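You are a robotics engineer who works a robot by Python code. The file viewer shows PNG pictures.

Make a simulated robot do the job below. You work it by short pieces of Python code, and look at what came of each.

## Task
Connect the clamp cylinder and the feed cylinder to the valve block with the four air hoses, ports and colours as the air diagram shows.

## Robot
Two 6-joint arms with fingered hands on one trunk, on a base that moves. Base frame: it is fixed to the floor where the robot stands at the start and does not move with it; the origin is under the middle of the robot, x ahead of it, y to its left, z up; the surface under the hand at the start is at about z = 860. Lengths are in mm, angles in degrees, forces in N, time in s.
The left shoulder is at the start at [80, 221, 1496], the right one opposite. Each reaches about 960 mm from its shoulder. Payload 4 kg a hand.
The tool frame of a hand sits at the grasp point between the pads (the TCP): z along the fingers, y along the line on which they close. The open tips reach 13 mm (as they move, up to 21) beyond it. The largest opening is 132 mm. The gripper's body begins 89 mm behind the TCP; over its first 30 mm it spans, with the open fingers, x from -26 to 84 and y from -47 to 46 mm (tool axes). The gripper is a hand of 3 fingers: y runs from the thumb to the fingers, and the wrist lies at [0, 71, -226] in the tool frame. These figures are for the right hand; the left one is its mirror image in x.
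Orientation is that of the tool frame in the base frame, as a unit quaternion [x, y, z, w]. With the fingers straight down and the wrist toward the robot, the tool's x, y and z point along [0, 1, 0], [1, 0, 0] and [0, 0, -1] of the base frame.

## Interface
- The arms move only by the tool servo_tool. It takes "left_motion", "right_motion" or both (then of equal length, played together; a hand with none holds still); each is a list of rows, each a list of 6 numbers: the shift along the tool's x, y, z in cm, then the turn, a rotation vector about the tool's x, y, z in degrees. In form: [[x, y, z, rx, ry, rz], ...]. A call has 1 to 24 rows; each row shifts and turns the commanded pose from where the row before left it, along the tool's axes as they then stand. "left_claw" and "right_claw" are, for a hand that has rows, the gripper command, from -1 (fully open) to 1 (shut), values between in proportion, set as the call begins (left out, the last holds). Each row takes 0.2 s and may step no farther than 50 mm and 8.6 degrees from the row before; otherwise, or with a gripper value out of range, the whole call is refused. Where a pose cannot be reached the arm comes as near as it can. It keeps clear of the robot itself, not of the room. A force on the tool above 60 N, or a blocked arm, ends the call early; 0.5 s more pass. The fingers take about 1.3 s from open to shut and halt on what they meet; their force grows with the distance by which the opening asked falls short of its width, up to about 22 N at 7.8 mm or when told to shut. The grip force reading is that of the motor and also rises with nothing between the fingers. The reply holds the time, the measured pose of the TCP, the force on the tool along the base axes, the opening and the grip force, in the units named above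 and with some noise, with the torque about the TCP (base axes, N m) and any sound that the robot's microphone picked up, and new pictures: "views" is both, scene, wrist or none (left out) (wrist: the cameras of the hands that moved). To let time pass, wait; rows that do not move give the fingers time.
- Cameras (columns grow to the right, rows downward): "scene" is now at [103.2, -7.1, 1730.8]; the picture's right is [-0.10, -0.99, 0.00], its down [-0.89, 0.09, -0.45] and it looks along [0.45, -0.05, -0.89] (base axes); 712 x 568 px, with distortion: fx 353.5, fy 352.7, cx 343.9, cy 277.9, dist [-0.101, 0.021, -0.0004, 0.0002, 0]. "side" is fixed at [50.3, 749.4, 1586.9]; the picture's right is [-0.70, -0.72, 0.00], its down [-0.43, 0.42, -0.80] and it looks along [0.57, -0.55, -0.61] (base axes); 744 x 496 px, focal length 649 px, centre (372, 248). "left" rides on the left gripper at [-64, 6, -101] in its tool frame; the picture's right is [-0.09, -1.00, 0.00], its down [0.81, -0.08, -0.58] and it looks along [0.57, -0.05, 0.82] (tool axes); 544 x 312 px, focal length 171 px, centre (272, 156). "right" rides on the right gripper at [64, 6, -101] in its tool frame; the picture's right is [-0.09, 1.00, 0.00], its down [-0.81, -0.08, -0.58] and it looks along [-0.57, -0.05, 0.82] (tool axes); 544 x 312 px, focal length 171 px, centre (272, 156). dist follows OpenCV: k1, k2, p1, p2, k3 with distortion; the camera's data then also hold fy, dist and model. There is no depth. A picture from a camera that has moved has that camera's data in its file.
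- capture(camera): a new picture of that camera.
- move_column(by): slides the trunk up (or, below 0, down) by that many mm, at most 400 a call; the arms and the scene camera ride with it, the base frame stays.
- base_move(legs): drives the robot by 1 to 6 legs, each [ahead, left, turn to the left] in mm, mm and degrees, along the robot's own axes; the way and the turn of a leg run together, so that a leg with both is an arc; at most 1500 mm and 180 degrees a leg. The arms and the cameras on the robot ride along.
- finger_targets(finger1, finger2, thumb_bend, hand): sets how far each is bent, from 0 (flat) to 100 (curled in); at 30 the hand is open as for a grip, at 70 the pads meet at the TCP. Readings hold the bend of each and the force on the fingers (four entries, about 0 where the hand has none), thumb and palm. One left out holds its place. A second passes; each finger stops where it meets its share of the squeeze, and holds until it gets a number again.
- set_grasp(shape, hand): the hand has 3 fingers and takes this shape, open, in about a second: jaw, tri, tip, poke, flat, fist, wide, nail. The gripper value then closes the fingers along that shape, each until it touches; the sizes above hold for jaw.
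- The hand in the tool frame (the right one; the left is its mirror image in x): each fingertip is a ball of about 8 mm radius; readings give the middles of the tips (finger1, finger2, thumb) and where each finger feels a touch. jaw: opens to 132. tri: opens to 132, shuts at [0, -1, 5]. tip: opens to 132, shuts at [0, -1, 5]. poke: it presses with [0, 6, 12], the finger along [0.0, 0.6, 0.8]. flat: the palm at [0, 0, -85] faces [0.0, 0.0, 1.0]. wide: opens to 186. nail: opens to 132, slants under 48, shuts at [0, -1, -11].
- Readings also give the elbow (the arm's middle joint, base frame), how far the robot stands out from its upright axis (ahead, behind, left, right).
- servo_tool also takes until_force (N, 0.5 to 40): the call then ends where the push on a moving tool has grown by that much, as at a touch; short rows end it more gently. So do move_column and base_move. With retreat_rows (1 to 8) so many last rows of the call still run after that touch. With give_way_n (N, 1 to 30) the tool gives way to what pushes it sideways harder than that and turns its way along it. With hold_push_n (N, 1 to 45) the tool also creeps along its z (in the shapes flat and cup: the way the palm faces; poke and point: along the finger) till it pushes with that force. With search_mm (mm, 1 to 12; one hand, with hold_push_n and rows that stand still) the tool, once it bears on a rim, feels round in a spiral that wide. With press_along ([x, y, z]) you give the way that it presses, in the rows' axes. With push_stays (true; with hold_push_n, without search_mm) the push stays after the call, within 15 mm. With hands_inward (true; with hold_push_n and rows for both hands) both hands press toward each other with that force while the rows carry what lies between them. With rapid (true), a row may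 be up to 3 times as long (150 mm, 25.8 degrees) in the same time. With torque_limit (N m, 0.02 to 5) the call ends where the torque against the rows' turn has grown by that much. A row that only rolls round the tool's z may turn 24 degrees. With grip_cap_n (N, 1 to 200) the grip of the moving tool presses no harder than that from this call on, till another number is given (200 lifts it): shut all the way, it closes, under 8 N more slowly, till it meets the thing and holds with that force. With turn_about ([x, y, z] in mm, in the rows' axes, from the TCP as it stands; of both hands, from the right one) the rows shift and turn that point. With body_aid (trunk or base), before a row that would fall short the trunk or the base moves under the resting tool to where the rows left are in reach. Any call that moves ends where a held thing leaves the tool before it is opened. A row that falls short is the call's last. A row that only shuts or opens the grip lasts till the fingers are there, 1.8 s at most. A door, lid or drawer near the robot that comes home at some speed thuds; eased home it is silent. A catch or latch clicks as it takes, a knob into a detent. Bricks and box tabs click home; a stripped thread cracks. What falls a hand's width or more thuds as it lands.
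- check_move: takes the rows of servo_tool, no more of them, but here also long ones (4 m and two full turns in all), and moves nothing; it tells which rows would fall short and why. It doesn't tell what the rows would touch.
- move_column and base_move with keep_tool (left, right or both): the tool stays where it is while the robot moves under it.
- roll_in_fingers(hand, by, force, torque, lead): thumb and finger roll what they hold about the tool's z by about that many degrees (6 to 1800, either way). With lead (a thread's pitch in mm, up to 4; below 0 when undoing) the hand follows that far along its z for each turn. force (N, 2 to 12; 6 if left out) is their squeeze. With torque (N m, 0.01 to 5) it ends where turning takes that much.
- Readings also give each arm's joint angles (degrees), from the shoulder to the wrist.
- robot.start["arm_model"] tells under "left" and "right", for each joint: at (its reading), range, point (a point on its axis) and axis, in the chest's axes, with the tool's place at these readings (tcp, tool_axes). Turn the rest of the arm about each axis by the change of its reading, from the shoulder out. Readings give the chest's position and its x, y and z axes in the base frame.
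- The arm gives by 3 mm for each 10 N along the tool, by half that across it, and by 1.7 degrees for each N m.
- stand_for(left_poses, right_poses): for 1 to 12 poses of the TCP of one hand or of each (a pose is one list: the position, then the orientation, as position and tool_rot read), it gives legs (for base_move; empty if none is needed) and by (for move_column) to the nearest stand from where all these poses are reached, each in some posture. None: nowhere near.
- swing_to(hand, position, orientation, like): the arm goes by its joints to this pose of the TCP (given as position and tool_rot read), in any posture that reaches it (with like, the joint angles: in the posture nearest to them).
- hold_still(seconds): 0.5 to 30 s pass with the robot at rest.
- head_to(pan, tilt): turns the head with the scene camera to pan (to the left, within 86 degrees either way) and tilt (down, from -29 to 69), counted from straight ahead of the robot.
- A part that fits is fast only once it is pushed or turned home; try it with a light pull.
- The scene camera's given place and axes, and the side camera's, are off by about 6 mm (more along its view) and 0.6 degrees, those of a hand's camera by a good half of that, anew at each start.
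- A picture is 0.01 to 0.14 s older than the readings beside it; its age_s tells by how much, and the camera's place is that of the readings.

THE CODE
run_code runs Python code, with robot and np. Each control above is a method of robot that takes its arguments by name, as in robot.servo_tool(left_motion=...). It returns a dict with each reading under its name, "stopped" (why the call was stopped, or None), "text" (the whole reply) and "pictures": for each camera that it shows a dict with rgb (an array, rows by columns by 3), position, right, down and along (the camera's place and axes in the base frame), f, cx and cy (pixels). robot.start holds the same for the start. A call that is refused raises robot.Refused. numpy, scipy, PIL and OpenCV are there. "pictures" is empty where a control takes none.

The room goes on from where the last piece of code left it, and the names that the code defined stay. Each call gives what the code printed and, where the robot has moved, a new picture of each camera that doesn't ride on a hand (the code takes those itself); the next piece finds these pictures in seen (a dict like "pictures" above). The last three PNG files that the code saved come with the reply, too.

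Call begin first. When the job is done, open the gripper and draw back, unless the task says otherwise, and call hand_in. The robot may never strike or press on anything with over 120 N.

Request:
begin()

```text
The code runs in /workdir/runs/start0.
clock: 0.0
left_position: [708.2, 61.0, 986.8]
left_tool_rot: [0.684, 0.686, 0.127, 0.212]
left_contact_force: [-0.2, 0.1, -0.4]
left_moment: [0.01, -0.01, 0.01]
left_finger_gap: 132.1
left_grasp_force: 0.1
left_shape: jaw
left_bend: [30.0, 30.0, 30.0]
left_finger forces: [0.1, 0.1, 0.1, 0.1, 0.0, 0.1]
left_fingertips: [[-12.2, 74.3, 4.9], [11.9, 73.3, 4.9], [-0.3, -75.0, 4.3]]
left_joint angles: [-12.7, 36.2, 0.0, 61.0, 9.2, -107.5, 12.3]
left_elbow: [322.7, 166.5, 1213.0]
right_position: [669.4, -131.2, 986.0]
right_tool_rot: [0.707, 0.707, 0.0, 0.0]
right_contact_force: [0.2, -0.1, -0.7]
right_moment: [0.02, 0.01, -0.03]
right_finger_gap: 131.4
right_grasp_force: 0.0
right_shape: jaw
right_bend: [30.0, 30.0, 30.0]
right_finger forces: [0.1, 0.0, 0.0, 0.0, 0.0, 0.0]
right_fingertips: [[12.1, 73.6, 4.9], [-11.4, 73.9, 5.0], [0.1, -74.4, 3.8]]
right_joint angles: [-7.9, 58.7, 0.0, 17.3, 5.6, -115.5, 8.4]
right_elbow: [414.4, -172.7, 1332.6]
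trunk travel left (down, up): [-748.0, 92.0]
robot x, y, heading: [1.9, -1.3, 0.0]
stands out: [800.0, 290.0, 306.0, 302.0]
chest position: [6.1, 0.6, 1496.2]
chest axes: [[1.0, 0.0, -0.0039], [0.0, 1.0, 0.0001], [0.0039, -0.0001, 1.0]]
head pan, tilt: [-5.9, 63.1]
at 0 s; pictures: scene, side
```

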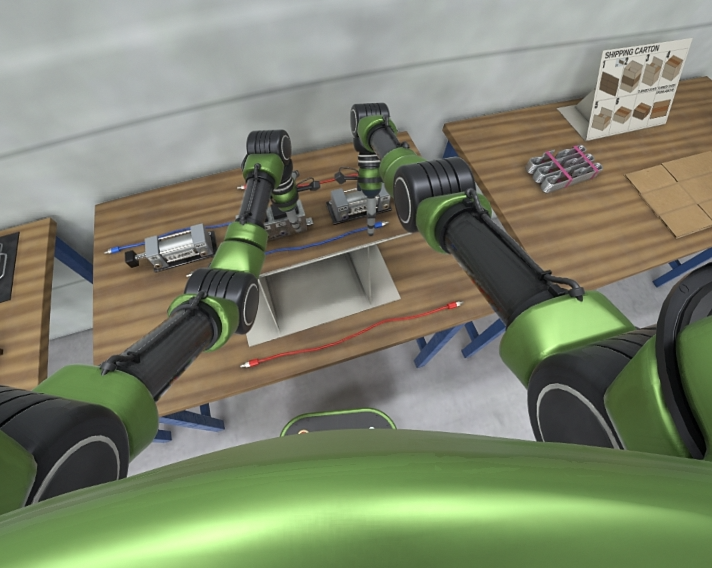

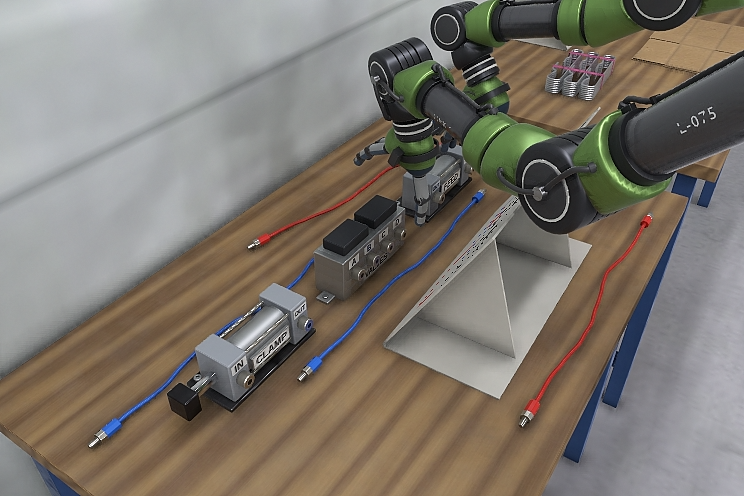

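```python
from PIL import Image
import cv2, json
print(robot.start.keys())
print(robot.start['arm_model'])
def save(p,name,s=1):
    im=Image.fromarray(p['rgb'])
    if s!=1: im=im.resize((int(im.width*s),int(im.height*s)),Image.LANCZOS)
    im.save(name)
for c in ['left','right']:
    r=robot.capture(camera=c)
    p=r['pictures'][c]
    print({k:v for k,v in p.items() if k!='rgb'})
    save(p,c+'.png',2)
print(r.keys())
print(r['text'])
p=robot.start['pictures']['side']
print({k:v for k,v in p.items() if k!='rgb'})
save(p,'side.png',2)
p=robot.start['pictures']['scene']
print({k:v for k,v in p.items() if k!='rgb'})
```

```text
dict_keys(['stopped', 'text', 'clock', 'left_position', 'left_tool_rot', 'left_contact_force', 'left_moment', 'left_finger_gap', 'left_grasp_force', 'left_shape', 'left_bend', 'left_finger forces', 'left_fingertips', 'left_joint angles', 'left_elbow', 'right_position', 'right_tool_rot', 'right_contact_force', 'right_moment', 'right_finger_gap', 'right_grasp_force', 'right_shape', 'right_bend', 'right_finger forces', 'right_fingertips', 'right_joint angles', 'right_elbow', 'trunk travel left (down, up)', 'robot x, y, heading', 'stands out', 'chest position', 'chest axes', 'head pan, tilt', 'pictures', 'arm_model'])
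{'left': {'at': [-12.73, 36.2, 0.0, 61.01, 9.24, -107.55, 12.26], 'range': [[-107.0, 107.0], [-66.0, 124.0], [0.0, 0.0], [2.0, 147.0], [-164.0, 164.0], [-115.0, 115.0], [-172.0, 172.0]], 'point': [[73.8, 221.0, 104.0], [74.2, 221.0, 0.4], [139.4, 206.3, -90.1], [321.2, 165.4, -278.8], [431.8, 140.5, -302.3], [656.8, 89.6, -272.3], [642.3, 82.0, -340.4]], 'axis': [[-0.0039, 0.0001, 1.0], [-0.2203, -0.9754, -0.0008], [0.0, 0.0, 0.0], [-0.2203, -0.9754, -0.0008], [-0.9672, 0.2185, -0.1292], [-0.2377, -0.9583, 0.1585], [0.2066, 0.1095, 0.9723]], 'slides': [False, False, False, False, False, False, False], 'tcp': [700.5, 60.8, -502.8], 'tool_axes': [[0.0308, 0.9925, -0.1183], [0.882, 0.0287, 0.4704], [0.4703, -0.1189, -0.8745]]}, 'right': {'at': [-7.86, 58.73, 0.0, 17.26, 5.56, -115.5, 8.44], 'range': [[-107.0, 107.0], [-66.0, 124.0], [0.0, 0.0], [2.0, 147.0], [-164.0, 164.0], [-115.0, 115.0], [-172.0, 172.0]], 'point': [[73.8, -220.7, 104.1], [74.2, -220.7, 0.5], [169.7, -207.5, -57.6], [411.8, -174.2, -160.5], [508.2, -160.9, -223.4], [731.9, -130.1, -278.9], [687.2, -130.1, -332.8]], 'axis': [[0.0039, -0.0001, -1.0], [0.1367, -0.9906, 0.0006], [0.0, 0.0, 0.0], [0.1367, -0.9906, 0.0006], [0.962, 0.1326, -0.2385], [0.1132, -0.9892, -0.0935], [-0.6382, -0.0003, -0.7698]], 'slides': [False, False, False, False, False, False, False], 'tcp': [662.5, -130.2, -504.9], 'tool_axes': [[-0.0002, 1.0, -0.0002], [1.0, 0.0002, 0.0059], [0.0059, -0.0002, -1.0]]}}
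{'position': array([ 666.3,    9.7, 1085.9]), 'right': array([-0.8842, -0.121 , -0.451 ]), 'down': array([-0.31  ,  0.8744,  0.3732]), 'along': array([ 0.3493,  0.4699, -0.8107]), 'f': 171.1, 'cx': 272.0, 'cy': 156.0, 'age_s': 0.023}
{'position': array([ 676.7,  -65.5, 1084.9]), 'right': array([ 0.9957, -0.0924, -0.0015]), 'down': array([-0.0748, -0.8145,  0.5752]), 'along': array([-0.0544, -0.5727, -0.818 ]), 'f': 171.1, 'cx': 272.0, 'cy': 156.0, 'age_s': 0.03}
dict_keys(['stopped', 'text', 'taken', 'pictures'])
taken
{'position': array([  50.3,  749.4, 1586.9]), 'right': array([-0.6966, -0.7175,  0.    ]), 'down': array([-0.4342,  0.4215, -0.7962]), 'along': array([ 0.5712, -0.5546, -0.6051]), 'f': 648.7, 'cx': 372.0, 'cy': 248.0, 'age_s': 0.031}
{'position': array([ 103.2,   -7.1, 1730.8]), 'right': array([-1.036e-01, -9.946e-01,  3.000e-04]), 'down': array([-0.8887,  0.0924, -0.4491]), 'along': array([ 0.4466, -0.0468, -0.8935]), 'f': 353.5, 'cx': 343.9, 'cy': 277.9, 'fy': 352.7, 'dist': array([-0.101 ,  0.021 , -0.0004,  0.0002,  0.    ]), 'model': 'radial', 'age_s': 0.04}
at 0 s; pictures: left.png, right.png, side.png
```

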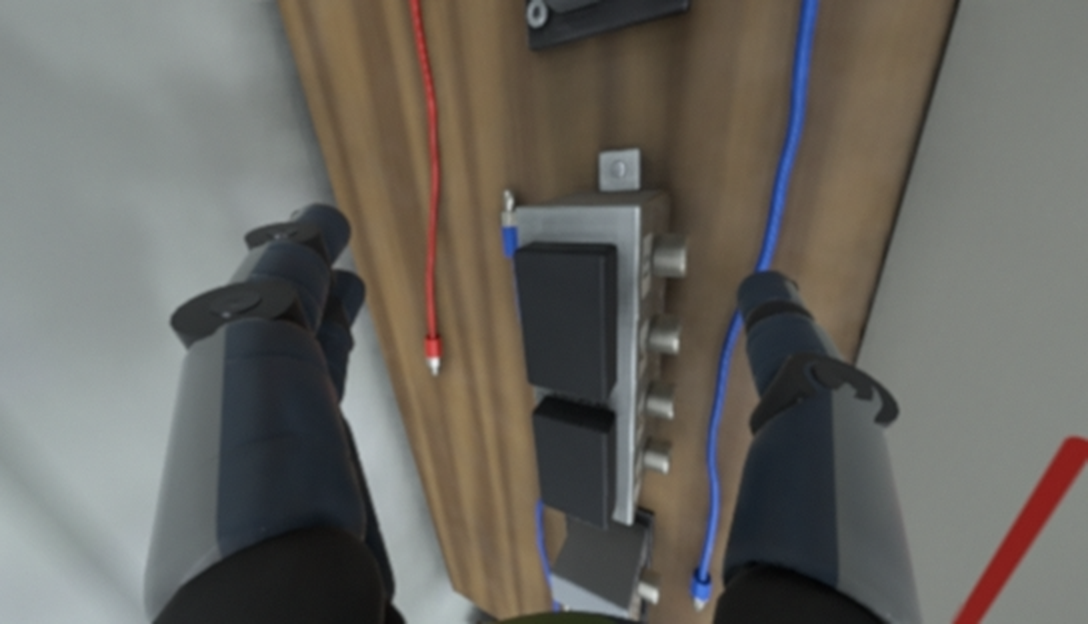

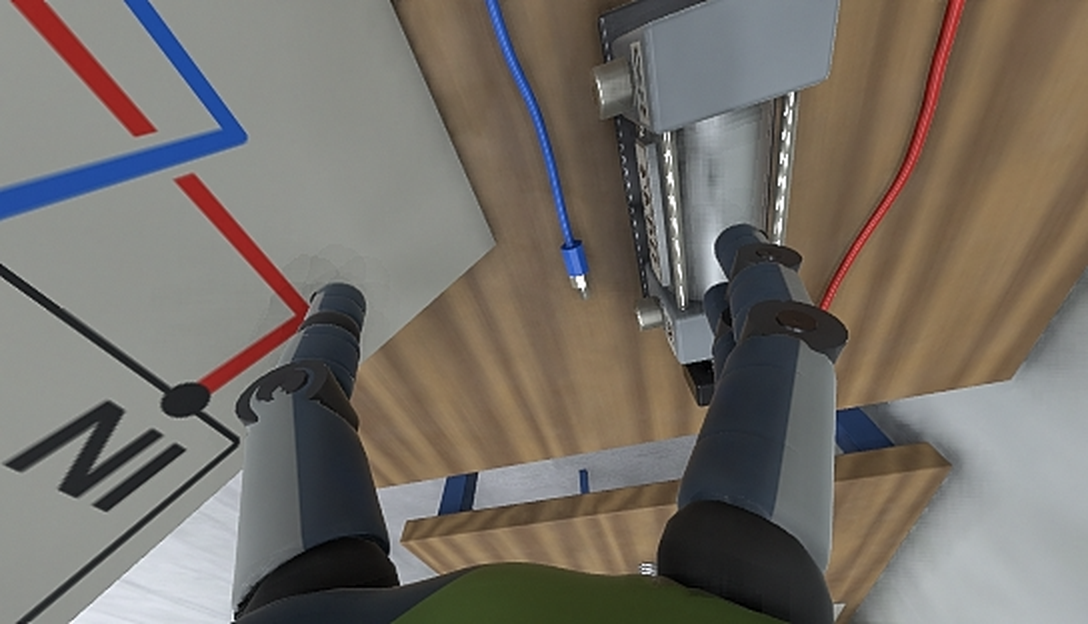

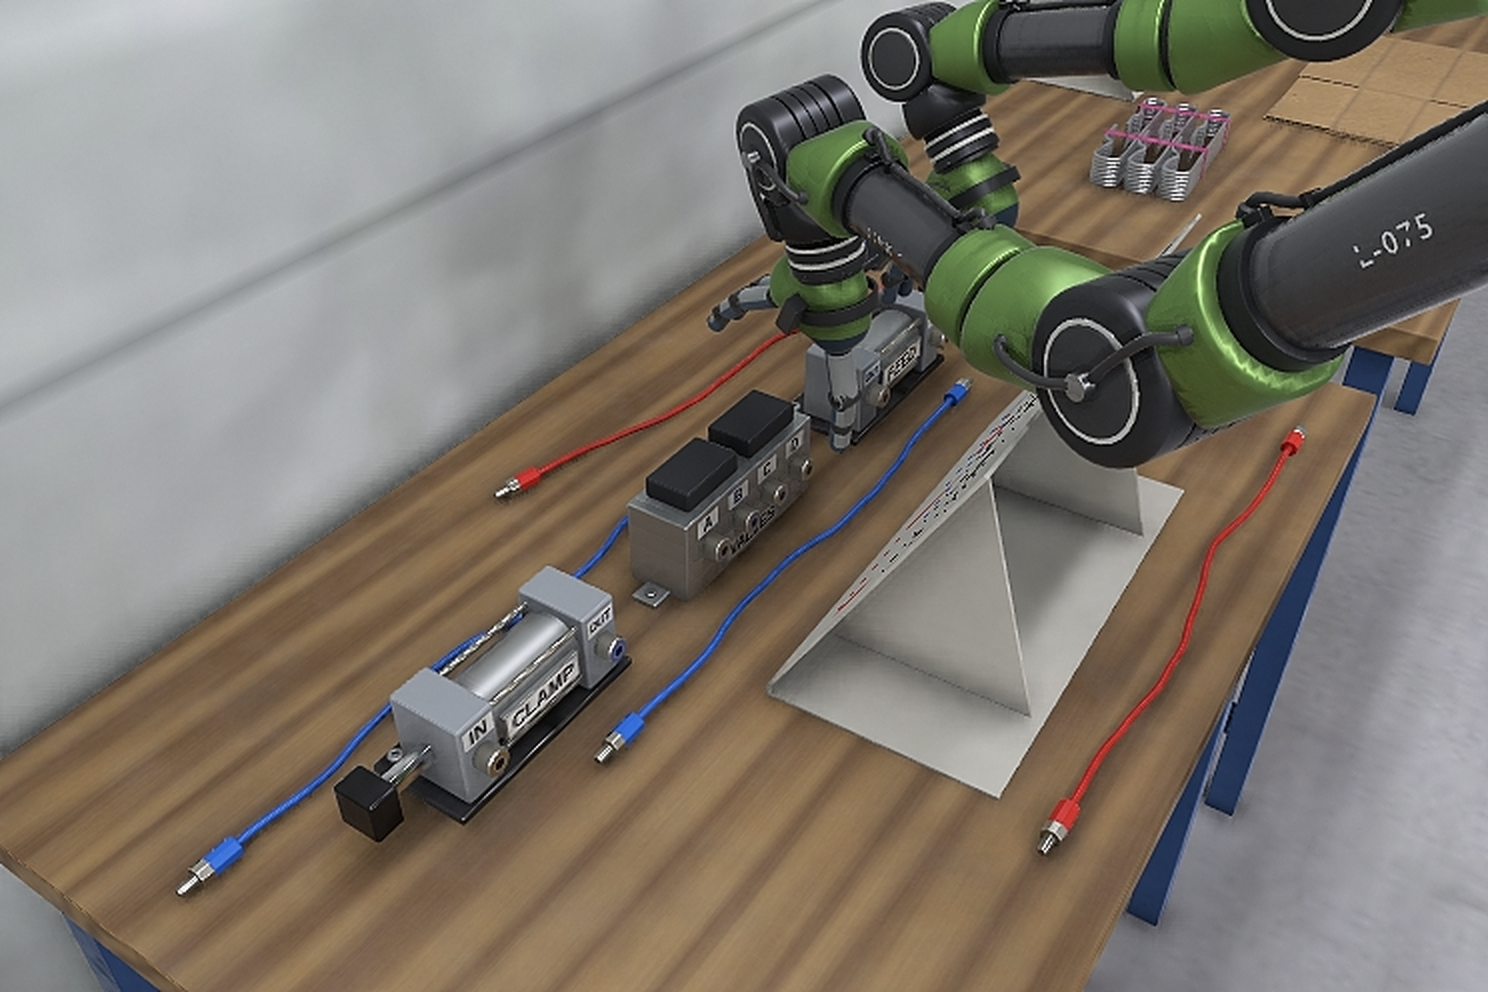

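```python
import numpy as np, time
from scipy.spatial.transform import Rotation as Rot, Slerp
np.set_printoptions(precision=1, suppress=True, linewidth=160)
S=dict(robot.start)
def upd(r):
    for k,v in r.items():
        if k not in ('pictures',): S[k]=v
    return r
def pose(h):
    return np.array(S[h+'_position'],float), Rot.from_quat(S[h+'_tool_rot'])
def status(h=None):
    for hh in ([h] if h else ['left','right']):
        p,R=pose(hh)
        M=R.as_matrix()
        print(hh,'p',p,'x',np.round(M[:,0],2).tolist(),'y',np.round(M[:,1],2).tolist(),'z',np.round(M[:,2],2).tolist(),'F',S[hh+'_contact_force'],'gap',S[hh+'_finger_gap'],'gf',S[hh+'_grasp_force'],'q',S[hh+'_joint angles'])
    print('stopped',S.get('stopped'),'clock',S['clock'])
def ray(p,u,v):
    if 'dist' in p and p.get('dist') is not None:
        K=np.array([[p['f'],0,p['cx']],[0,p.get('fy',p['f']),p['cy']],[0,0,1]])
        x,y=cv2.undistortPoints(np.array([[[u,v]]],float),K,np.array(p['dist'],float))[0,0]
    else:
        x=(u-p['cx'])/p['f']; y=(v-p['cy'])/p['f']
    d=np.array(p['along'])+x*np.array(p['right'])+y*np.array(p['down'])
    return np.array(p['position'],float), d/np.linalg.norm(d)
def onz(p,u,v,z):
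    o,d=ray(p,u,v); return o+d*(z-o[2])/d[2]
def proj(p,X):
    X=np.atleast_2d(np.array(X,float))-np.array(p['position'])
    c=np.stack([X@np.array(p['right']),X@np.array(p['down']),X@np.array(p['along'])],1)
    x=c[:,0]/c[:,2]; y=c[:,1]/c[:,2]
    if 'dist' in p and p.get('dist') is not None:
        k1,k2,p1,p2,k3=p['dist']; r2=x*x+y*y; f=1+k1*r2+k2*r2**2+k3*r2**3
        x,y=x*f+2*p1*x*y+p2*(r2+2*x*x), y*f+p1*(r2+2*y*y)+2*p2*x*y
    return np.stack([p['f']*x+p['cx'],p.get('fy',p['f'])*y+p['cy']],1)
def tri(obs):
    A=np.zeros((3,3));b=np.zeros(3);rs=[]
    for p,u,v in obs:
        o,d=ray(p,u,v); M=np.eye(3)-np.outer(d,d); A+=M;b+=M@o; rs.append((o,d,M))
    X=np.linalg.solve(A,b)
    return X,[round(float(np.linalg.norm(M@(X-o))),1) for o,d,M in rs]
def rows_between(p0,R0,p1,R1,step=30,astep=6,n=None):
    d=np.linalg.norm(p1-p0); a=np.degrees((R0.inv()*R1).magnitude())
    if n is None: n=max(1,int(np.ceil(max(d/step,a/astep))))
    rv=(R0.inv()*R1).as_rotvec()/n
    rows=[];R=R0
    for i in range(n):
        sh=R.inv().apply((p1-p0)/n)/10
        rows.append([*map(float,sh),*map(float,np.degrees(rv))]); R=R*Rot.from_rotvec(rv)
    return rows
def Rzy(z,y):
    z=np.array(z,float);z/=np.linalg.norm(z);y=np.array(y,float);y=y-z*(y@z);y/=np.linalg.norm(y)
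    return Rot.from_matrix(np.stack([np.cross(y,z),y,z],1))
def Rzx(z,x):
    z=np.array(z,float);z/=np.linalg.norm(z);x=np.array(x,float);x=x-z*(x@z);x/=np.linalg.norm(x)
    return Rot.from_matrix(np.stack([x,np.cross(z,x),z],1))
sd=robot.start['pictures']['side']; sc0=robot.start['pictures']['scene']
for n,(u,v) in dict(stand1=(768,692),stand2=(1000,797),stand3=(1183,490),blue1a=(600,760),blue1b=(968,382),blue2a=(180,892),red1a=(498,495),red2a=(1042,853),red2b=(1303,428),clampbase=(465,822),clampbase2=(631,665),valve=(688,603),valvetab=(650,597),tab=(1375,395)).items():
    print(n,onz(sd,u/2,v/2,860))
for h in ['left','right']:
    p,R=pose(h)
    r=robot.check_move(**{h+'_motion':rows_between(p,R,p+[0,0,200],R)})
    print(r['text'])
```

```text
stand1 [544.  244.1 860. ]
stand2 [356.8 198.7 860. ]
stand3 [ 458.2 -216.7  860. ]
blue1a [581.1 380.6 860. ]
blue1b [ 714.6 -222.5  860. ]
blue2a [685.8 651.7 860. ]
red1a [896.4 245.7 860. ]
red2a [307.6 217.2 860. ]
red2b [ 429.4 -393.6  860. ]
clampbase [602.7 483.6 860. ]
clampbase2 [640.3 301.  860. ]
valve [663.1 219.6 860. ]
valvetab [690.9 237.5 860. ]
tab [ 406.6 -503.8  860. ]
left hand would fall short: row 3, 4, 5, 6, 7 (row 3: joint 5 at its end (1 is at the shoulder); short by 30.0 mm and 0.0 degrees; no clear posture reaches the last pose from here; it does with the tool turned by [-1.0, -30.0, 4.0] degrees about the base axes; with body_aid the robot looks for a place from which the rows are in reach)
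left fingertips at the last pose, as now bent (base frame): [[774.0, 51.0, 1220.0], [775.0, 75.0, 1217.0], [642.0, 59.0, 1150.0]]
right hand would fall short: row 1, 2, 3, 4, 5, 6, 7 (row 1: joint 3 at its end (1 is at the shoulder); short by 19.0 mm and 0.0 degrees; no clear posture reaches the last pose from here; with body_aid the robot looks for a place from which the rows are in reach)
right fingertips at the last pose, as now bent (base frame): [[740.0, -119.0, 1183.0], [740.0, -143.0, 1183.0], [591.0, -131.0, 1184.0]]
at 0 s; pictures: scene, side
```

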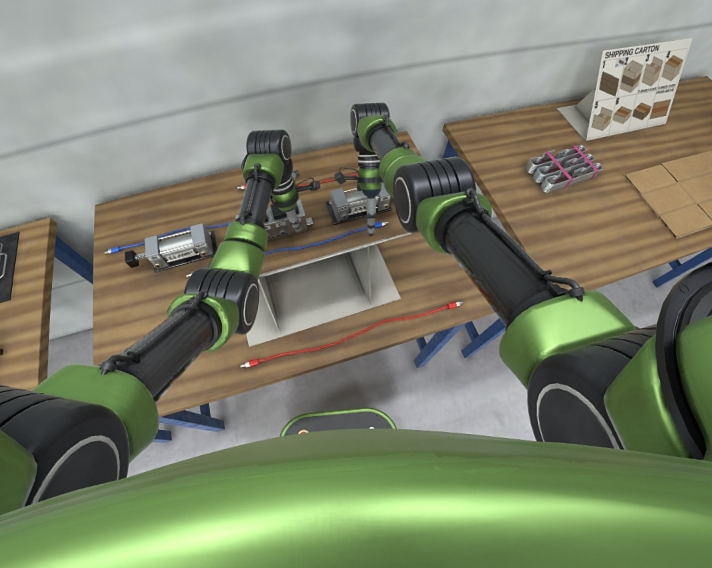

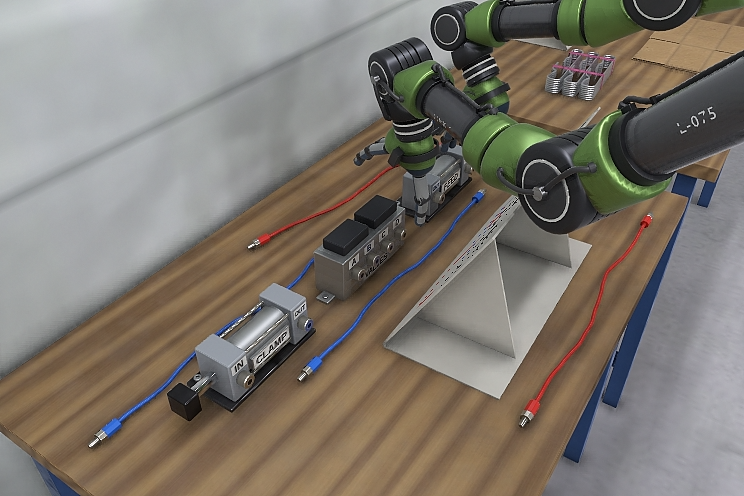

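```python
AM=robot.start['arm_model']
from scipy.optimize import least_squares
IDX=[0,1,3,4,5,6]
def fk(h,q,chest=None,all=False):
    m=AM[h]
    R=np.eye(3);t=np.zeros(3);pts=[]
    for i in range(7):
        pt=np.array(m['point'][i]); pts.append(R@pt+t)
        if i==2: continue
        a=np.array(m['axis'][i]);a=a/np.linalg.norm(a)
        Ri=Rot.from_rotvec(a*np.radians(q[i]-m['at'][i])).as_matrix()
        t=R@(pt-Ri@pt)+t; R=R@Ri
    p=R@np.array(m['tcp'])+t; Rt=R@np.array(m['tool_axes']).T
    if chest is None: chest=(np.array(S['chest position']),np.array(S['chest axes']).T)
    c,C=chest
    p=C@p+c;Rt=C@Rt
    if all: return p,Rot.from_matrix(Rt),[C@x+c for x in pts]
    return p,Rot.from_matrix(Rt)
for h in ['left','right']:
    p,R,pts=fk(h,S[h+'_joint angles'],all=True); print(p,pose(h)[0],np.degrees((R.inv()*pose(h)[1]).magnitude())); print(np.array(pts))
r=upd(robot.move_column(by=90)); status()
for h in ['left','right']:
    p,R,pts=fk(h,S[h+'_joint angles'],all=True); print(p,pose(h)[0],np.degrees((R.inv()*pose(h)[1]).magnitude()))
print(S['chest position'],S['trunk travel left (down, up)'])
P={}
def cap(c,name=None,s=2):
    p=robot.capture(camera=c)['pictures'][c]
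    if name: P[name]=p; save(p,name+'.png',s)
    return p
cap('left','l1');cap('right','r1')
```

```text
[704.9  62.  990.6] [708.2  61.  986.8] 0.25429890996992777
[[  80.3  221.6 1599.9]
 [  80.3  221.6 1496.3]
 [ 145.2  206.9 1405.6]
 [ 326.2  166.2 1216.2]
 [ 436.8  141.3 1192.2]
 [ 661.9   90.5 1221.3]
 [ 647.2   83.  1153.2]]
[ 666.5 -128.9  988.6] [ 669.4 -131.2  986. ] 0.15173876008355225
[[  80.3 -220.1 1600. ]
 [  80.3 -220.1 1496.4]
 [ 175.5 -206.8 1437.9]
 [ 417.2 -173.4 1333.9]
 [ 513.3 -160.  1270.6]
 [ 736.8 -129.  1214.3]
 [ 691.9 -129.  1160.6]]
left p [ 708.    60.4 1075.6] x [0.03, 0.99, -0.12] y [0.89, 0.03, 0.46] z [0.46, -0.12, -0.88] F [0.7, 0.9, 0.1] gap 132.1 gf 0.1 q [-12.7, 36.2, 0.0, 61.0, 9.2, -107.6, 12.3]
right p [ 670.4 -130.3 1074.1] x [0.0, 1.0, 0.0] y [1.0, 0.0, -0.0] z [-0.0, 0.0, -1.0] F [0.1, -0.3, 0.9] gap 131.4 gf 0.0 q [-7.8, 58.9, 0.0, 16.8, 5.5, -115.3, 8.4]
stopped None clock 1.7
[ 704.4   61.5 1078.8] [ 708.    60.4 1075.6] 0.3328526242499675
[ 666.1 -131.  1076.4] [ 670.4 -130.3 1074.1] 0.19835623695818824
[6.0, 0.0, 1584.5] [-838.0, 2.0]
at 2 s; pictures: scene, side, l1.png, r1.png
```

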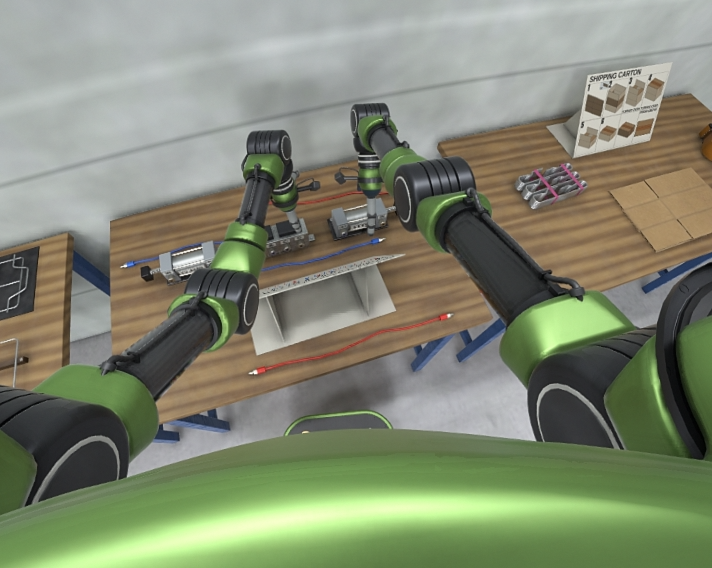

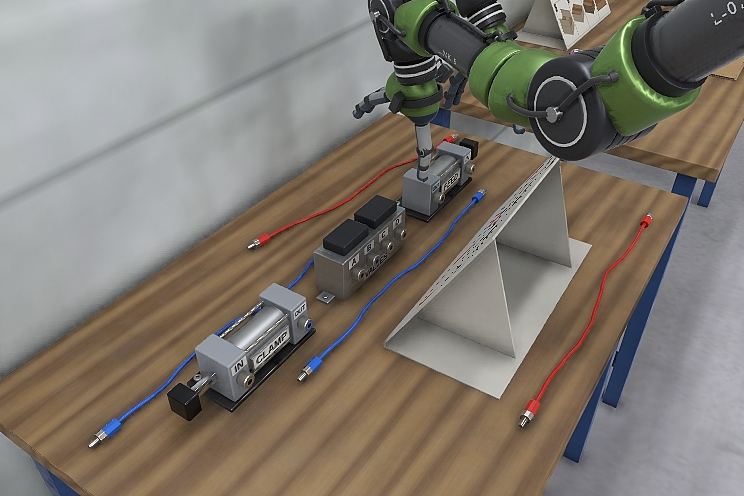

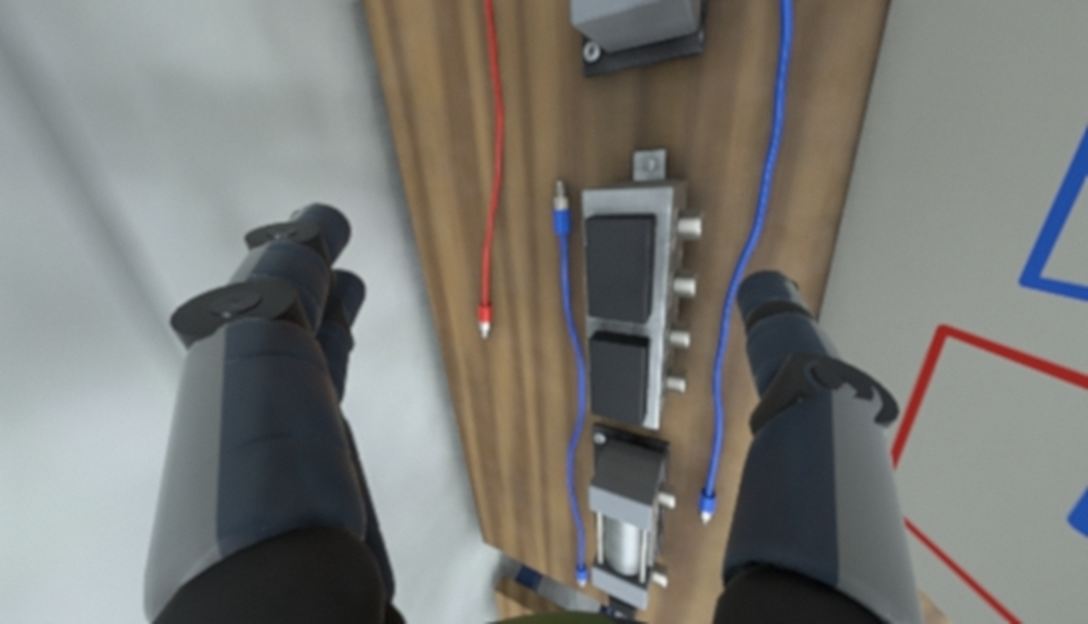

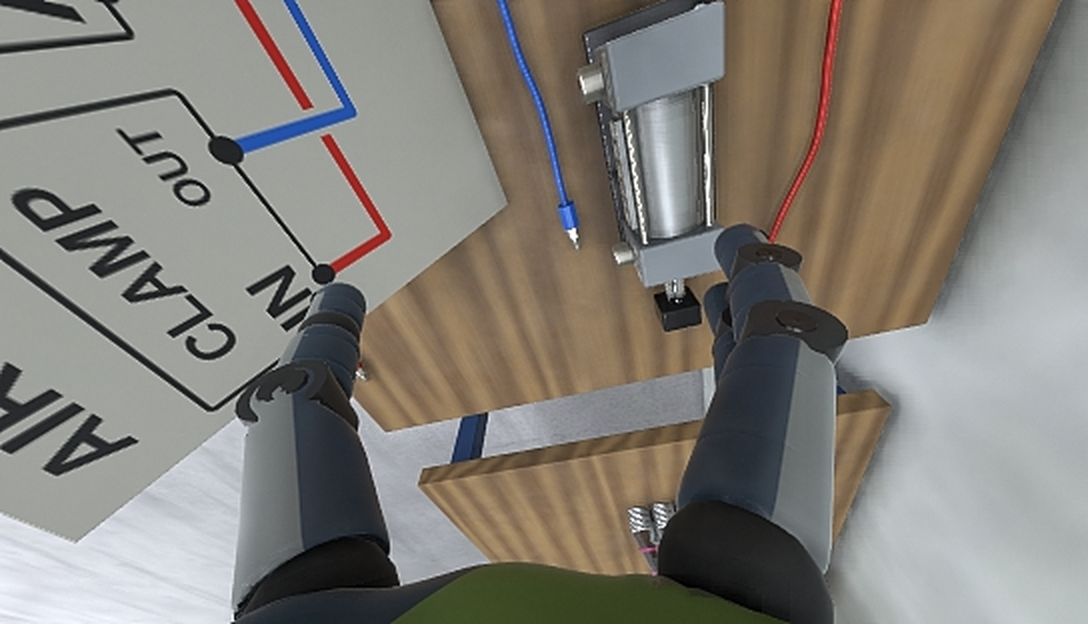

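```python
def ik(h,p,R,q0=None,chest=None):
    m=AM[h]
    if q0 is None: q0=S[h+'_joint angles']
    lo=np.array([m['range'][i][0] for i in IDX])-0.6;hi=np.array([m['range'][i][1] for i in IDX])+0.6
    x0=np.clip(np.array([q0[i] for i in IDX],float),lo+1e-3,hi-1e-3)
    def full(x):
        q=np.zeros(7);q[IDX]=x;return q
    def f(x):
        pp,RR=fk(h,full(x),chest)
        return np.r_[pp-p,200*(RR*R.inv()).as_rotvec()]
    r=least_squares(f,x0,bounds=(lo,hi),xtol=1e-5,ftol=1e-5,max_nfev=60)
    return full(r.x),float(np.linalg.norm(r.fun))
def path_rows(poses):
    rows=[]
    for (p0,R0),(p1,R1) in zip(poses[:-1],poses[1:]):
        rows.append([*map(float,R0.inv().apply(p1-p0)/10),*map(float,np.degrees((R0.inv()*R1).as_rotvec()))])
    return rows
def jpath(h,q1,n=None):
    q0=np.array(S[h+'_joint angles']);q1=np.array(q1,float)
    pm,Rm=pose(h);pf,Rf=fk(h,q0)
    if n is None:
        n=2
        while True:
            ps=[fk(h,q0+(q1-q0)*t) for t in np.linspace(0,1,n+1)]
            rows=np.array(path_rows(ps))
            if np.linalg.norm(rows[:,:3],axis=1).max()<4 and np.linalg.norm(rows[:,3:],axis=1).max()<7: break
            n+=1
    ps=[fk(h,q0+(q1-q0)*t) for t in np.linspace(0,1,n+1)]
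    ps[0]=(pm,Rm)
    return path_rows(ps)
def run_rows(h,rows,**kw):
    for i in range(0,len(rows),24):
        r=upd(robot.servo_tool(**{h+'_motion':rows[i:i+24]},**kw))
        if r['stopped']: print('STOPPED',r['stopped']); break
    return r
q=np.array(S['left_joint angles']);q[0]+=60
rows=jpath('left',q);print(len(rows));print(robot.check_move(left_motion=rows)['text'])
r=run_rows('left',rows);status()
cap('left','l2')
```

```text
17
every row is in reach
left fingertips at the last pose, as now bent (base frame): [[573.0, 736.0, 1112.0], [553.0, 748.0, 1110.0], [500.0, 626.0, 1042.0]]
left p [ 529.9  681.5 1080.8] x [-0.84, 0.52, -0.12] y [0.42, 0.78, 0.47] z [0.34, 0.34, -0.88] F [-0.3, 0.4, 0.3] gap 132.1 gf 0.0 q [47.6, 35.2, 0.0, 63.4, 9.5, -108.7, 12.0]
right p [ 669.5 -129.5 1076. ] x [-0.0, 1.0, -0.0] y [1.0, -0.0, -0.0] z [-0.0, -0.0, -1.0] F [0.0, -0.5, -1.5] gap 131.4 gf 0.1 q [-7.8, 59.1, 0.0, 16.4, 5.5, -115.2, 8.3]
stopped None clock 6.5
at 6 s; pictures: scene, side, l2.png
```

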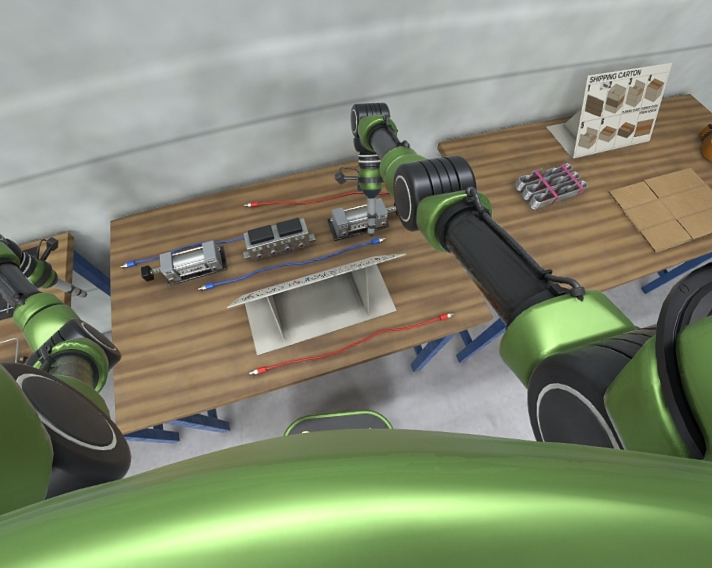

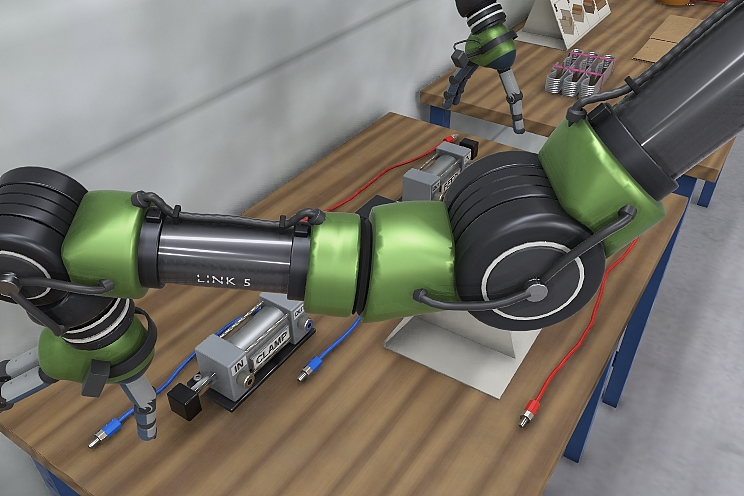

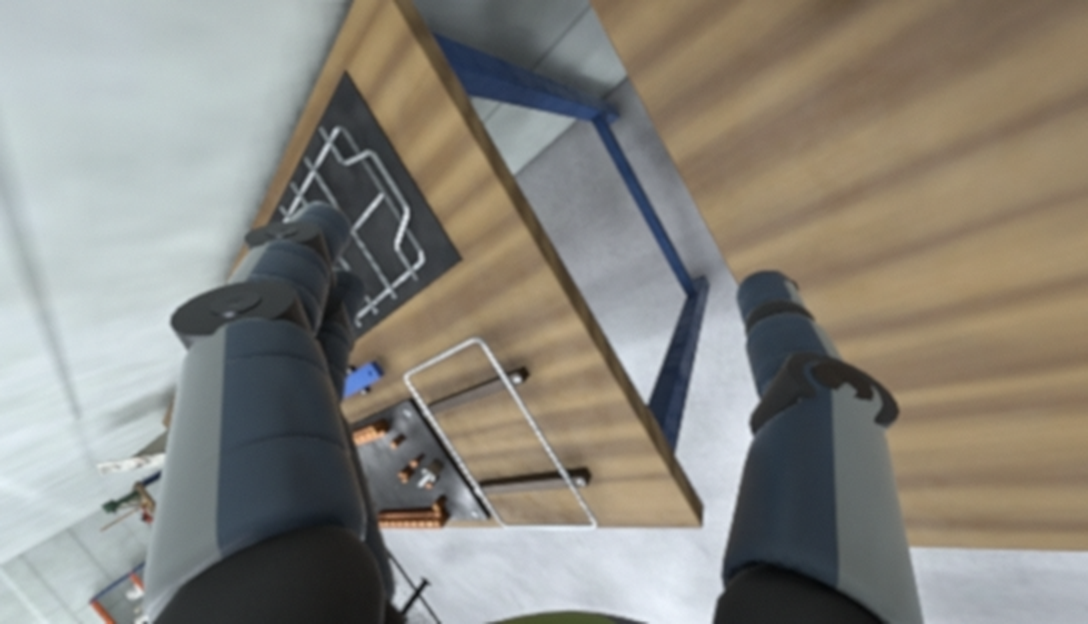

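```python
P['sc2']=seen['scene'];P['sd2']=seen['side']
def crop(p,box,s,name,marks=None):
    im=Image.fromarray(p['rgb']).crop(box); im=im.resize((int(im.width*s),int(im.height*s)),Image.BICUBIC)
    if marks is not None:
        a=np.array(im)
        for u,v in np.atleast_2d(marks):
            if abs(u)<5000 and abs(v)<5000: cv2.drawMarker(a,(int((u+0.5-box[0])*s),int((v+0.5-box[1])*s)),(0,255,0),cv2.MARKER_CROSS,12,1)
        im=Image.fromarray(a)
    im.save(name)
crop(P['sc2'],(110,170,470,390),4,'a.png')
print({k:v for k,v in P['sc2'].items() if k!='rgb'})
```

```text
{'position': array([ 102.6,   -4.4, 1820.7]), 'right': array([-0.1, -1. ,  0. ]), 'down': array([-0.9,  0.1, -0.4]), 'along': array([ 0.4, -0. , -0.9]), 'f': 353.5, 'cx': 343.9, 'cy': 277.9, 'fy': 352.7, 'dist': array([-0.1,  0. , -0. ,  0. ,  0. ]), 'model': 'radial', 'age_s': 0.027}
at 6 s; pictures: a.png
```

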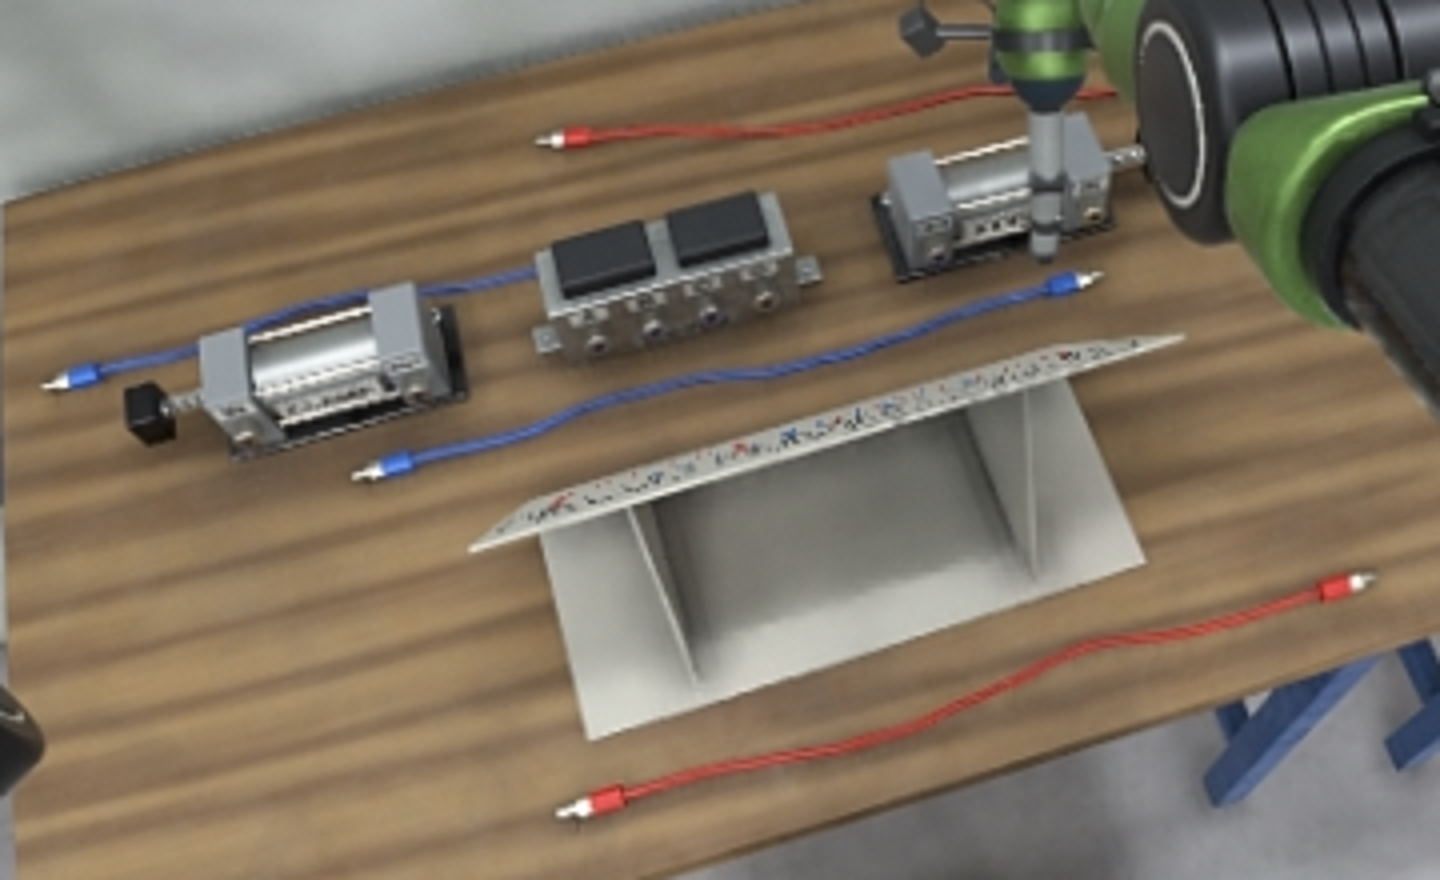

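```python
sc=P['sc2']
def A(u,v): return (sc,110+u/4-0.5,170+v/4-0.5)
def B(u,v): return (sd,u/2-0.5,v/2-0.5)
pts=dict(blue1a=[A(353,477),B(600,760)],blue1b=[A(1102,275),B(968,382)],blue2a=[A(42,387),B(180,892)],red1a=[A(536,142),B(498,495)],red2a=[A(557,812),B(1042,853)],red2b=[A(1376,577),B(1303,428)],
 stand2=[A(590,741),B(1000,797)],stand3=[A(1145,561),B(1183,490)],standtopR=[A(1186,337),B(1200,215)],standtopR2=[A(1186,337),(P['r1'],78/2,541/2)],
 pA=[A(598,344),B(724,551)],pB=[A(654,330),B(755,523)],pC=[A(711,315),B(783,495)],pD=[A(766,301),B(809,469)],
 cIN=[A(247,437),B(499,765)],cOUT=[A(418,391),B(619,651)],fOUT=[A(937,252),B(885,397)])
for k,o in pts.items(): print(k,*tri(o))
print(onz(*A(470,549),1140),onz(*A(1186,337),1140))
print('table',onz(*A(5,205),860),onz(*A(850,5),860),onz(*A(650,878),860),onz(*A(1438,622),860))
```

```text
blue1a [582.  384.8 869. ] [5.2, 5.2]
blue1b [ 700.9 -199.6  877.9] [0.6, 0.6]
blue2a [692.5 652.8 861.5] [5.2, 5.2]
red1a [885.8 254.1 873. ] [1.8, 1.8]
red2a [312.3 226.1 873. ] [7.9, 7.9]
red2b [ 420.5 -352.9  887.1] [3.4, 3.4]
stand2 [361.3 204.6 868.8] [6.7, 6.7]
stand3 [ 452.8 -192.3  879.6] [3.7, 3.7]
standtopR [ 490.4 -186.7 1136.7] [0.8, 0.8]
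standtopR2 [ 497.8 -188.6 1123.1] [1.8, 1.8]
pA [655.  190.6 909.4] [4.3, 4.3]
pB [661.7 148.2 911.3] [4.1, 4.1]
pC [670.3 105.1 912.8] [3.4, 3.4]
pD [678.3  63.4 914.5] [2.5, 2.5]
cIN [604.8 454.2 901.9] [6.7, 6.7]
cOUT [629.1 325.5 906.2] [5.7, 5.7]
fOUT [705.8 -69.3 918.2] [3.2, 3.2]
[ 401.   209.4 1140. ] [ 489.4 -185.8 1140. ]
table [888.7 728.4 860. ] [1026.   -22.2  860. ] [273.4 168.3 860. ] [ 394.2 -400.1  860. ]
at 6 s; pictures: none, as the robot has not moved
```

```python
th=np.radians(12.5); N=np.array([np.cos(th),np.sin(th),0]);U=np.array([-np.sin(th),np.cos(th),0]);Z=np.array([0,0,1.])
def W(n,u,z): return n*N+u*U+z*Z
def NU(p): p=np.array(p); return np.stack([p@N,p@U,p@Z],-1)
# fast FK
def rotm(a,t):
    K=np.array([[0,-a[2],a[1]],[a[2],0,-a[0]],[-a[1],a[0],0]]);return np.eye(3)+np.sin(t)*K+(1-np.cos(t))*K@K
KM={h:dict(pt=np.array(AM[h]['point']),ax=np.array([np.array(a)/max(1e-9,np.linalg.norm(a)) for a in AM[h]['axis']]),at=np.array(AM[h]['at']),tcp=np.array(AM[h]['tcp']),Rt=Rot.from_matrix(np.array(AM[h]['tool_axes']).T).as_matrix(),lo=np.array(AM[h]['range'])[:,0],hi=np.array(AM[h]['range'])[:,1]) for h in AM}
def fkc(h,q):
    m=KM[h];R=np.eye(3);t=np.zeros(3);pts=[];axs=[]
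    for i in range(7):
        pt=m['pt'][i];pts.append(R@pt+t);axs.append(R@m['ax'][i])
        if i==2: continue
        Ri=rotm(m['ax'][i],np.radians(q[i]-m['at'][i]));t=R@(pt-Ri@pt)+t;R=R@Ri
    return R@m['tcp']+t,R@m['Rt'],np.array(pts),np.array(axs)
def chest_now(): return (np.array(S['chest position'],float),Rot.from_matrix(np.array(S['chest axes']).T).as_matrix())
def ik(h,p,R,q0=None,chest=None,it=60):
    c,C=chest if chest is not None else chest_now()
    p=C.T@(p-c);R=C.T@R.as_matrix();m=KM[h]
    q=np.array(S[h+'_joint angles'] if q0 is None else q0,float)
    for k in range(it):
        pp,RR,pts,axs=fkc(h,q)
        e=np.r_[p-pp,200*Rot.from_matrix(R@RR.T).as_rotvec()]
        if np.linalg.norm(e)<0.2: break
        J=np.vstack([np.cross(axs,pp-pts).T,200*axs.T]);J[:,2]=0
        dq=np.degrees(J.T@np.linalg.solve(J@J.T+100*np.eye(6),e))
        dq*=min(1,20/np.abs(dq).max())
        q=np.clip(q+dq,m['lo'],m['hi'])
    return q,float(np.linalg.norm(e))
def ikall(h,p,R,chest=None):
    sols=[]
    for s in [[0,40,0,60,0,-90,0],[0,40,0,60,0,-90,120],[0,40,0,60,0,-90,-120],[0,40,0,60,150,90,0],[0,40,0,60,-150,90,0],[0,40,0,60,90,-60,-90],[0,40,0,60,-90,-60,90],[0,40,0,60,120,90,150],[0,40,0,60,-120,90,-150]]:
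        q,e=ik(h,p,R,s,chest,it=40)
        if e<1 and not any(np.abs(q-x).max()<3 for x in sols): sols.append(q)
    return sols
t=time.time()
ch=(np.array([0,0,1584.]),np.eye(3))
for name,x in [('x=-n',[-1,0,0]),('x=+u',[0,1,0]),('x=-u',[0,-1,0]),('x=+n',[1,0,0])]:
    for d in [400,640,800]:
        for y in [-400,-220,0]:
            s=ikall('right',np.array([d,y,905.]),Rzx([0,0,-1],x),ch)
            print(name,d,y,[np.round(q).astype(int).tolist() for q in s])
print(time.time()-t)
```

```text
x=-n 400 -400 [[19, -5, 0, 88, -40, -73, -100], [19, -5, 0, 88, 140, 73, 80]]
x=-n 400 -220 [[-12, -6, 0, 89, -39, -93, -76], [-12, -6, 0, 89, 141, 93, 104]]
x=-n 400 0 [[-42, 10, 0, 70, -30, -108, -50], [-42, 10, 0, 70, 150, 108, 130]]
x=-n 640 -400 []
x=-n 640 -220 []
x=-n 640 0 []
x=-n 800 -400 []
x=-n 800 -220 []
x=-n 800 0 []
x=+u 400 -400 []
x=+u 400 -220 []
x=+u 400 0 [[-29, 13, 0, 66, 20, -115, 32], [-29, 13, 0, 66, -160, 115, -148]]
x=+u 640 -400 []
x=+u 640 -220 []
x=+u 640 0 []
x=+u 800 -400 []
x=+u 800 -220 []
x=+u 800 0 []
x=-u 400 -400 [[35, -10, 0, 93, 28, -52, 134], [35, -10, 0, 93, -152, 52, -46]]
x=-u 400 -220 []
x=-u 400 0 [[-41, -6, 0, 89, -31, -55, -127], [-41, -6, 0, 89, 149, 55, 53]]
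x=-u 640 -400 [[20, 29, 0, 43, 22, -35, 146], [20, 29, 0, 43, -158, 35, -34]]
x=-u 640 -220 []
x=-u 640 0 [[-24, 33, 0, 35, -28, -34, -137], [-24, 33, 0, 35, 152, 34, 43]]
x=-u 800 -400 []
x=-u 800 -220 []
x=-u 800 0 []
x=+n 400 -400 [[38, 6, 0, 76, 32, -106, 55], [38, 6, 0, 76, -148, 106, -125]]
x=+n 400 -220 [[12, -6, 0, 89, 39, -93, 76], [12, -6, 0, 89, -141, 93, -104]]
x=+n 400 0 [[-25, -2, 0, 85, 39, -69, 105], [-25, -2, 0, 85, -141, 69, -75]]
x=+n 640 -400 []
x=+n 640 -220 []
x=+n 640 0 []
x=+n 800 -400 []
x=+n 800 -220 []
x=+n 800 0 []
6.568325996398926
at 6 s; pictures: none, as the robot has not moved
```

```python
# obstacles in bench frame (n,u,z)
def d_box(X,lo,hi):
    return np.linalg.norm(np.maximum(0,np.maximum(np.array(lo)-X,X-np.array(hi))),axis=-1)
ST=dict(n0=585,z0=860,n1=441,z1=1135,u0=-295,u1=125)
def d_stand(X):
    a=np.array([ST['n0'],0,ST['z0']]);b=np.array([ST['n1'],0,ST['z1']]);L=np.linalg.norm(b-a);e=(b-a)/L;nn=np.array([e[2],0,-e[0]])
    Y=np.stack([(X-a)@e,X[...,1],(X-a)@nn],-1)
    d1=d_box(Y,[0,ST['u0'],-4],[L,ST['u1'],0])
    d2=d_box(X,[390,ST['u0'],860],[585,ST['u1'],864])
    d3=d_box(X,[405,ST['u0']+65,860],[480,ST['u1']-65,1060])
    return np.minimum(d1,np.minimum(d2,d3))
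BOX={'valve':([688,-110,860],[762,72,965]),'clamp':([690,150,860],[765,440,950]),'feed':([685,-480,860],[765,-190,950]),'wall':([1025,-2000,0],[1200,2000,3000])}
def spheres(h,q,chest):
    c,C=chest;p,R,pts,axs=fkc(h,q)
    sp=[];sx=1 if h=='right' else -1
    def seg(a,b,r0,r1,n,nm):
        for t in np.linspace(0,1,n): sp.append((a+(b-a)*t,r0+(r1-r0)*t,nm))
    seg(pts[1],pts[3],70,70,8,'upper');sp.append((pts[3],88,'elbow'));seg(pts[3],pts[4],70,60,4,'fore');seg(pts[4],pts[5],55,50,8,'fore2');sp.append((pts[5],65,'wrist'))
    seg(pts[5],pts[6],50,48,3,'j7');seg(pts[6],p+R@np.array([0,0,-115.]),48,46,3,'palm');sp.append((p+R@np.array([sx*68,6,-104.]),22,'cam'))
    return np.array([C@s[0]+c for s in sp]),np.array([s[1] for s in sp]),[s[2] for s in sp]
def clear(h,q,chest=None):
    if chest is None: chest=chest_now()
    X,r,nm=spheres(h,q,chest);X=NU(X)
    ds={'stand':d_stand(X)-r,'table':X[:,2]-860-r}
    for k,(lo,hi) in BOX.items(): ds[k]=d_box(X,lo,hi)-r
    k=min(ds,key=lambda k:ds[k].min());i=int(np.argmin(ds[k]))
    return round(float(ds[k][i])),k,nm[i]
def chest_at(n,u,z,head=12.5):
    return (W(n,u,z),Rot.from_euler('z',head,degrees=True).as_matrix())
print(clear('left',robot.start['left_joint angles'],(np.array([6.1,.6,1496.2]),np.eye(3))),clear('right',robot.start['right_joint angles'],(np.array([6.1,.6,1496.2]),np.eye(3))))
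Rins=Rzx(-Z,-N)
for bn in [0,60,120]:
  for cz in [1400,1450,1500,1540]:
    out=[]
    for du in [0,100,200,300]:
        ch=chest_at(bn,-20+du,cz)
        q,e=ik('right',W(640,-20,905),Rins,[0,40,0,50,-40,-90,-80],ch)
        out.append((np.round(q[IDX]).astype(int).tolist(),clear('right',q,ch)[::2]) if e<1 else None)
    print(bn,cz,out)
```

```text
(1, 'stand', 'fore') (80, 'stand', 'fore')
0 1400 [([-27, 45, 45, -37, -108, -69], (-54, 'fore')), ([-19, 36, 61, -40, -108, -81], (-54, 'fore2')), ([-9, 32, 69, -41, -104, -90], (-44, 'fore2')), ([1, 30, 71, -41, -99, -98], (-41, 'fore2'))]
0 1450 [([-27, 49, 30, -35, -98, -62], (-20, 'fore')), ([-19, 37, 52, -38, -101, -75], (-46, 'fore2')), ([-9, 32, 61, -40, -98, -85], (-54, 'fore2')), ([1, 30, 63, -40, -92, -93], (-50, 'fore2'))]
0 1500 [None, ([-19, 40, 38, -37, -93, -68], (-15, 'fore2')), ([-9, 33, 50, -39, -91, -79], (-35, 'fore2')), ([1, 31, 53, -40, -85, -87], (-40, 'fore2'))]
0 1540 [None, None, ([-9, 37, 37, -40, -83, -73], (-2, 'fore2')), ([1, 34, 41, -41, -78, -81], (-8, 'fore2'))]
60 1400 [None, ([-21, 26, 78, -41, -114, -84], (-49, 'fore2')), ([-10, 22, 85, -42, -109, -93], (-57, 'fore')), ([1, 21, 87, -41, -103, -102], (-60, 'fore'))]
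60 1450 [([-30, 34, 57, -36, -110, -67], (-57, 'fore')), ([-21, 25, 71, -39, -108, -78], (-54, 'fore2')), ([-10, 21, 78, -41, -104, -88], (-46, 'fore2')), ([1, 20, 80, -40, -97, -97], (-43, 'fore2'))]
60 1500 [([-30, 36, 45, -35, -102, -61], (-29, 'fore')), ([-21, 26, 62, -38, -101, -72], (-44, 'fore')), ([-10, 21, 69, -40, -97, -82], (-54, 'fore2')), ([1, 20, 71, -40, -90, -92], (-54, 'fore2'))]
60 1540 [([-30, 41, 29, -34, -92, -55], (15, 'fore')), ([-21, 28, 52, -37, -95, -68], (-21, 'fore')), ([-10, 22, 61, -39, -91, -78], (-35, 'fore2')), ([1, 21, 63, -40, -85, -87], (-38, 'fore2'))]
120 1400 [None, None, ([-12, 13, 98, -43, -113, -95], (-60, 'fore')), ([1, 12, 100, -42, -106, -105], (-60, 'fore'))]
120 1450 [None, ([-23, 16, 85, -40, -113, -79], (-54, 'fore2')), ([-12, 11, 91, -41, -107, -90], (-43, 'fore2')), ([1, 10, 93, -41, -100, -100], (-43, 'fore'))]
120 1500 [([-33, 25, 64, -35, -110, -63], (-56, 'fore')), ([-23, 16, 77, -38, -107, -74], (-47, 'fore2')), ([-12, 11, 83, -40, -101, -84], (-53, 'fore2')), ([1, 10, 85, -40, -93, -94], (-48, 'fore2'))]
120 1540 [([-33, 26, 55, -33, -103, -58], (-27, 'fore')), ([-23, 17, 69, -37, -101, -69], (-42, 'fore')), ([-12, 12, 76, -39, -96, -80], (-49, 'fore2')), ([1, 10, 78, -40, -88, -90], (-53, 'fore2'))]
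at 6 s; pictures: none, as the robot has not moved
```

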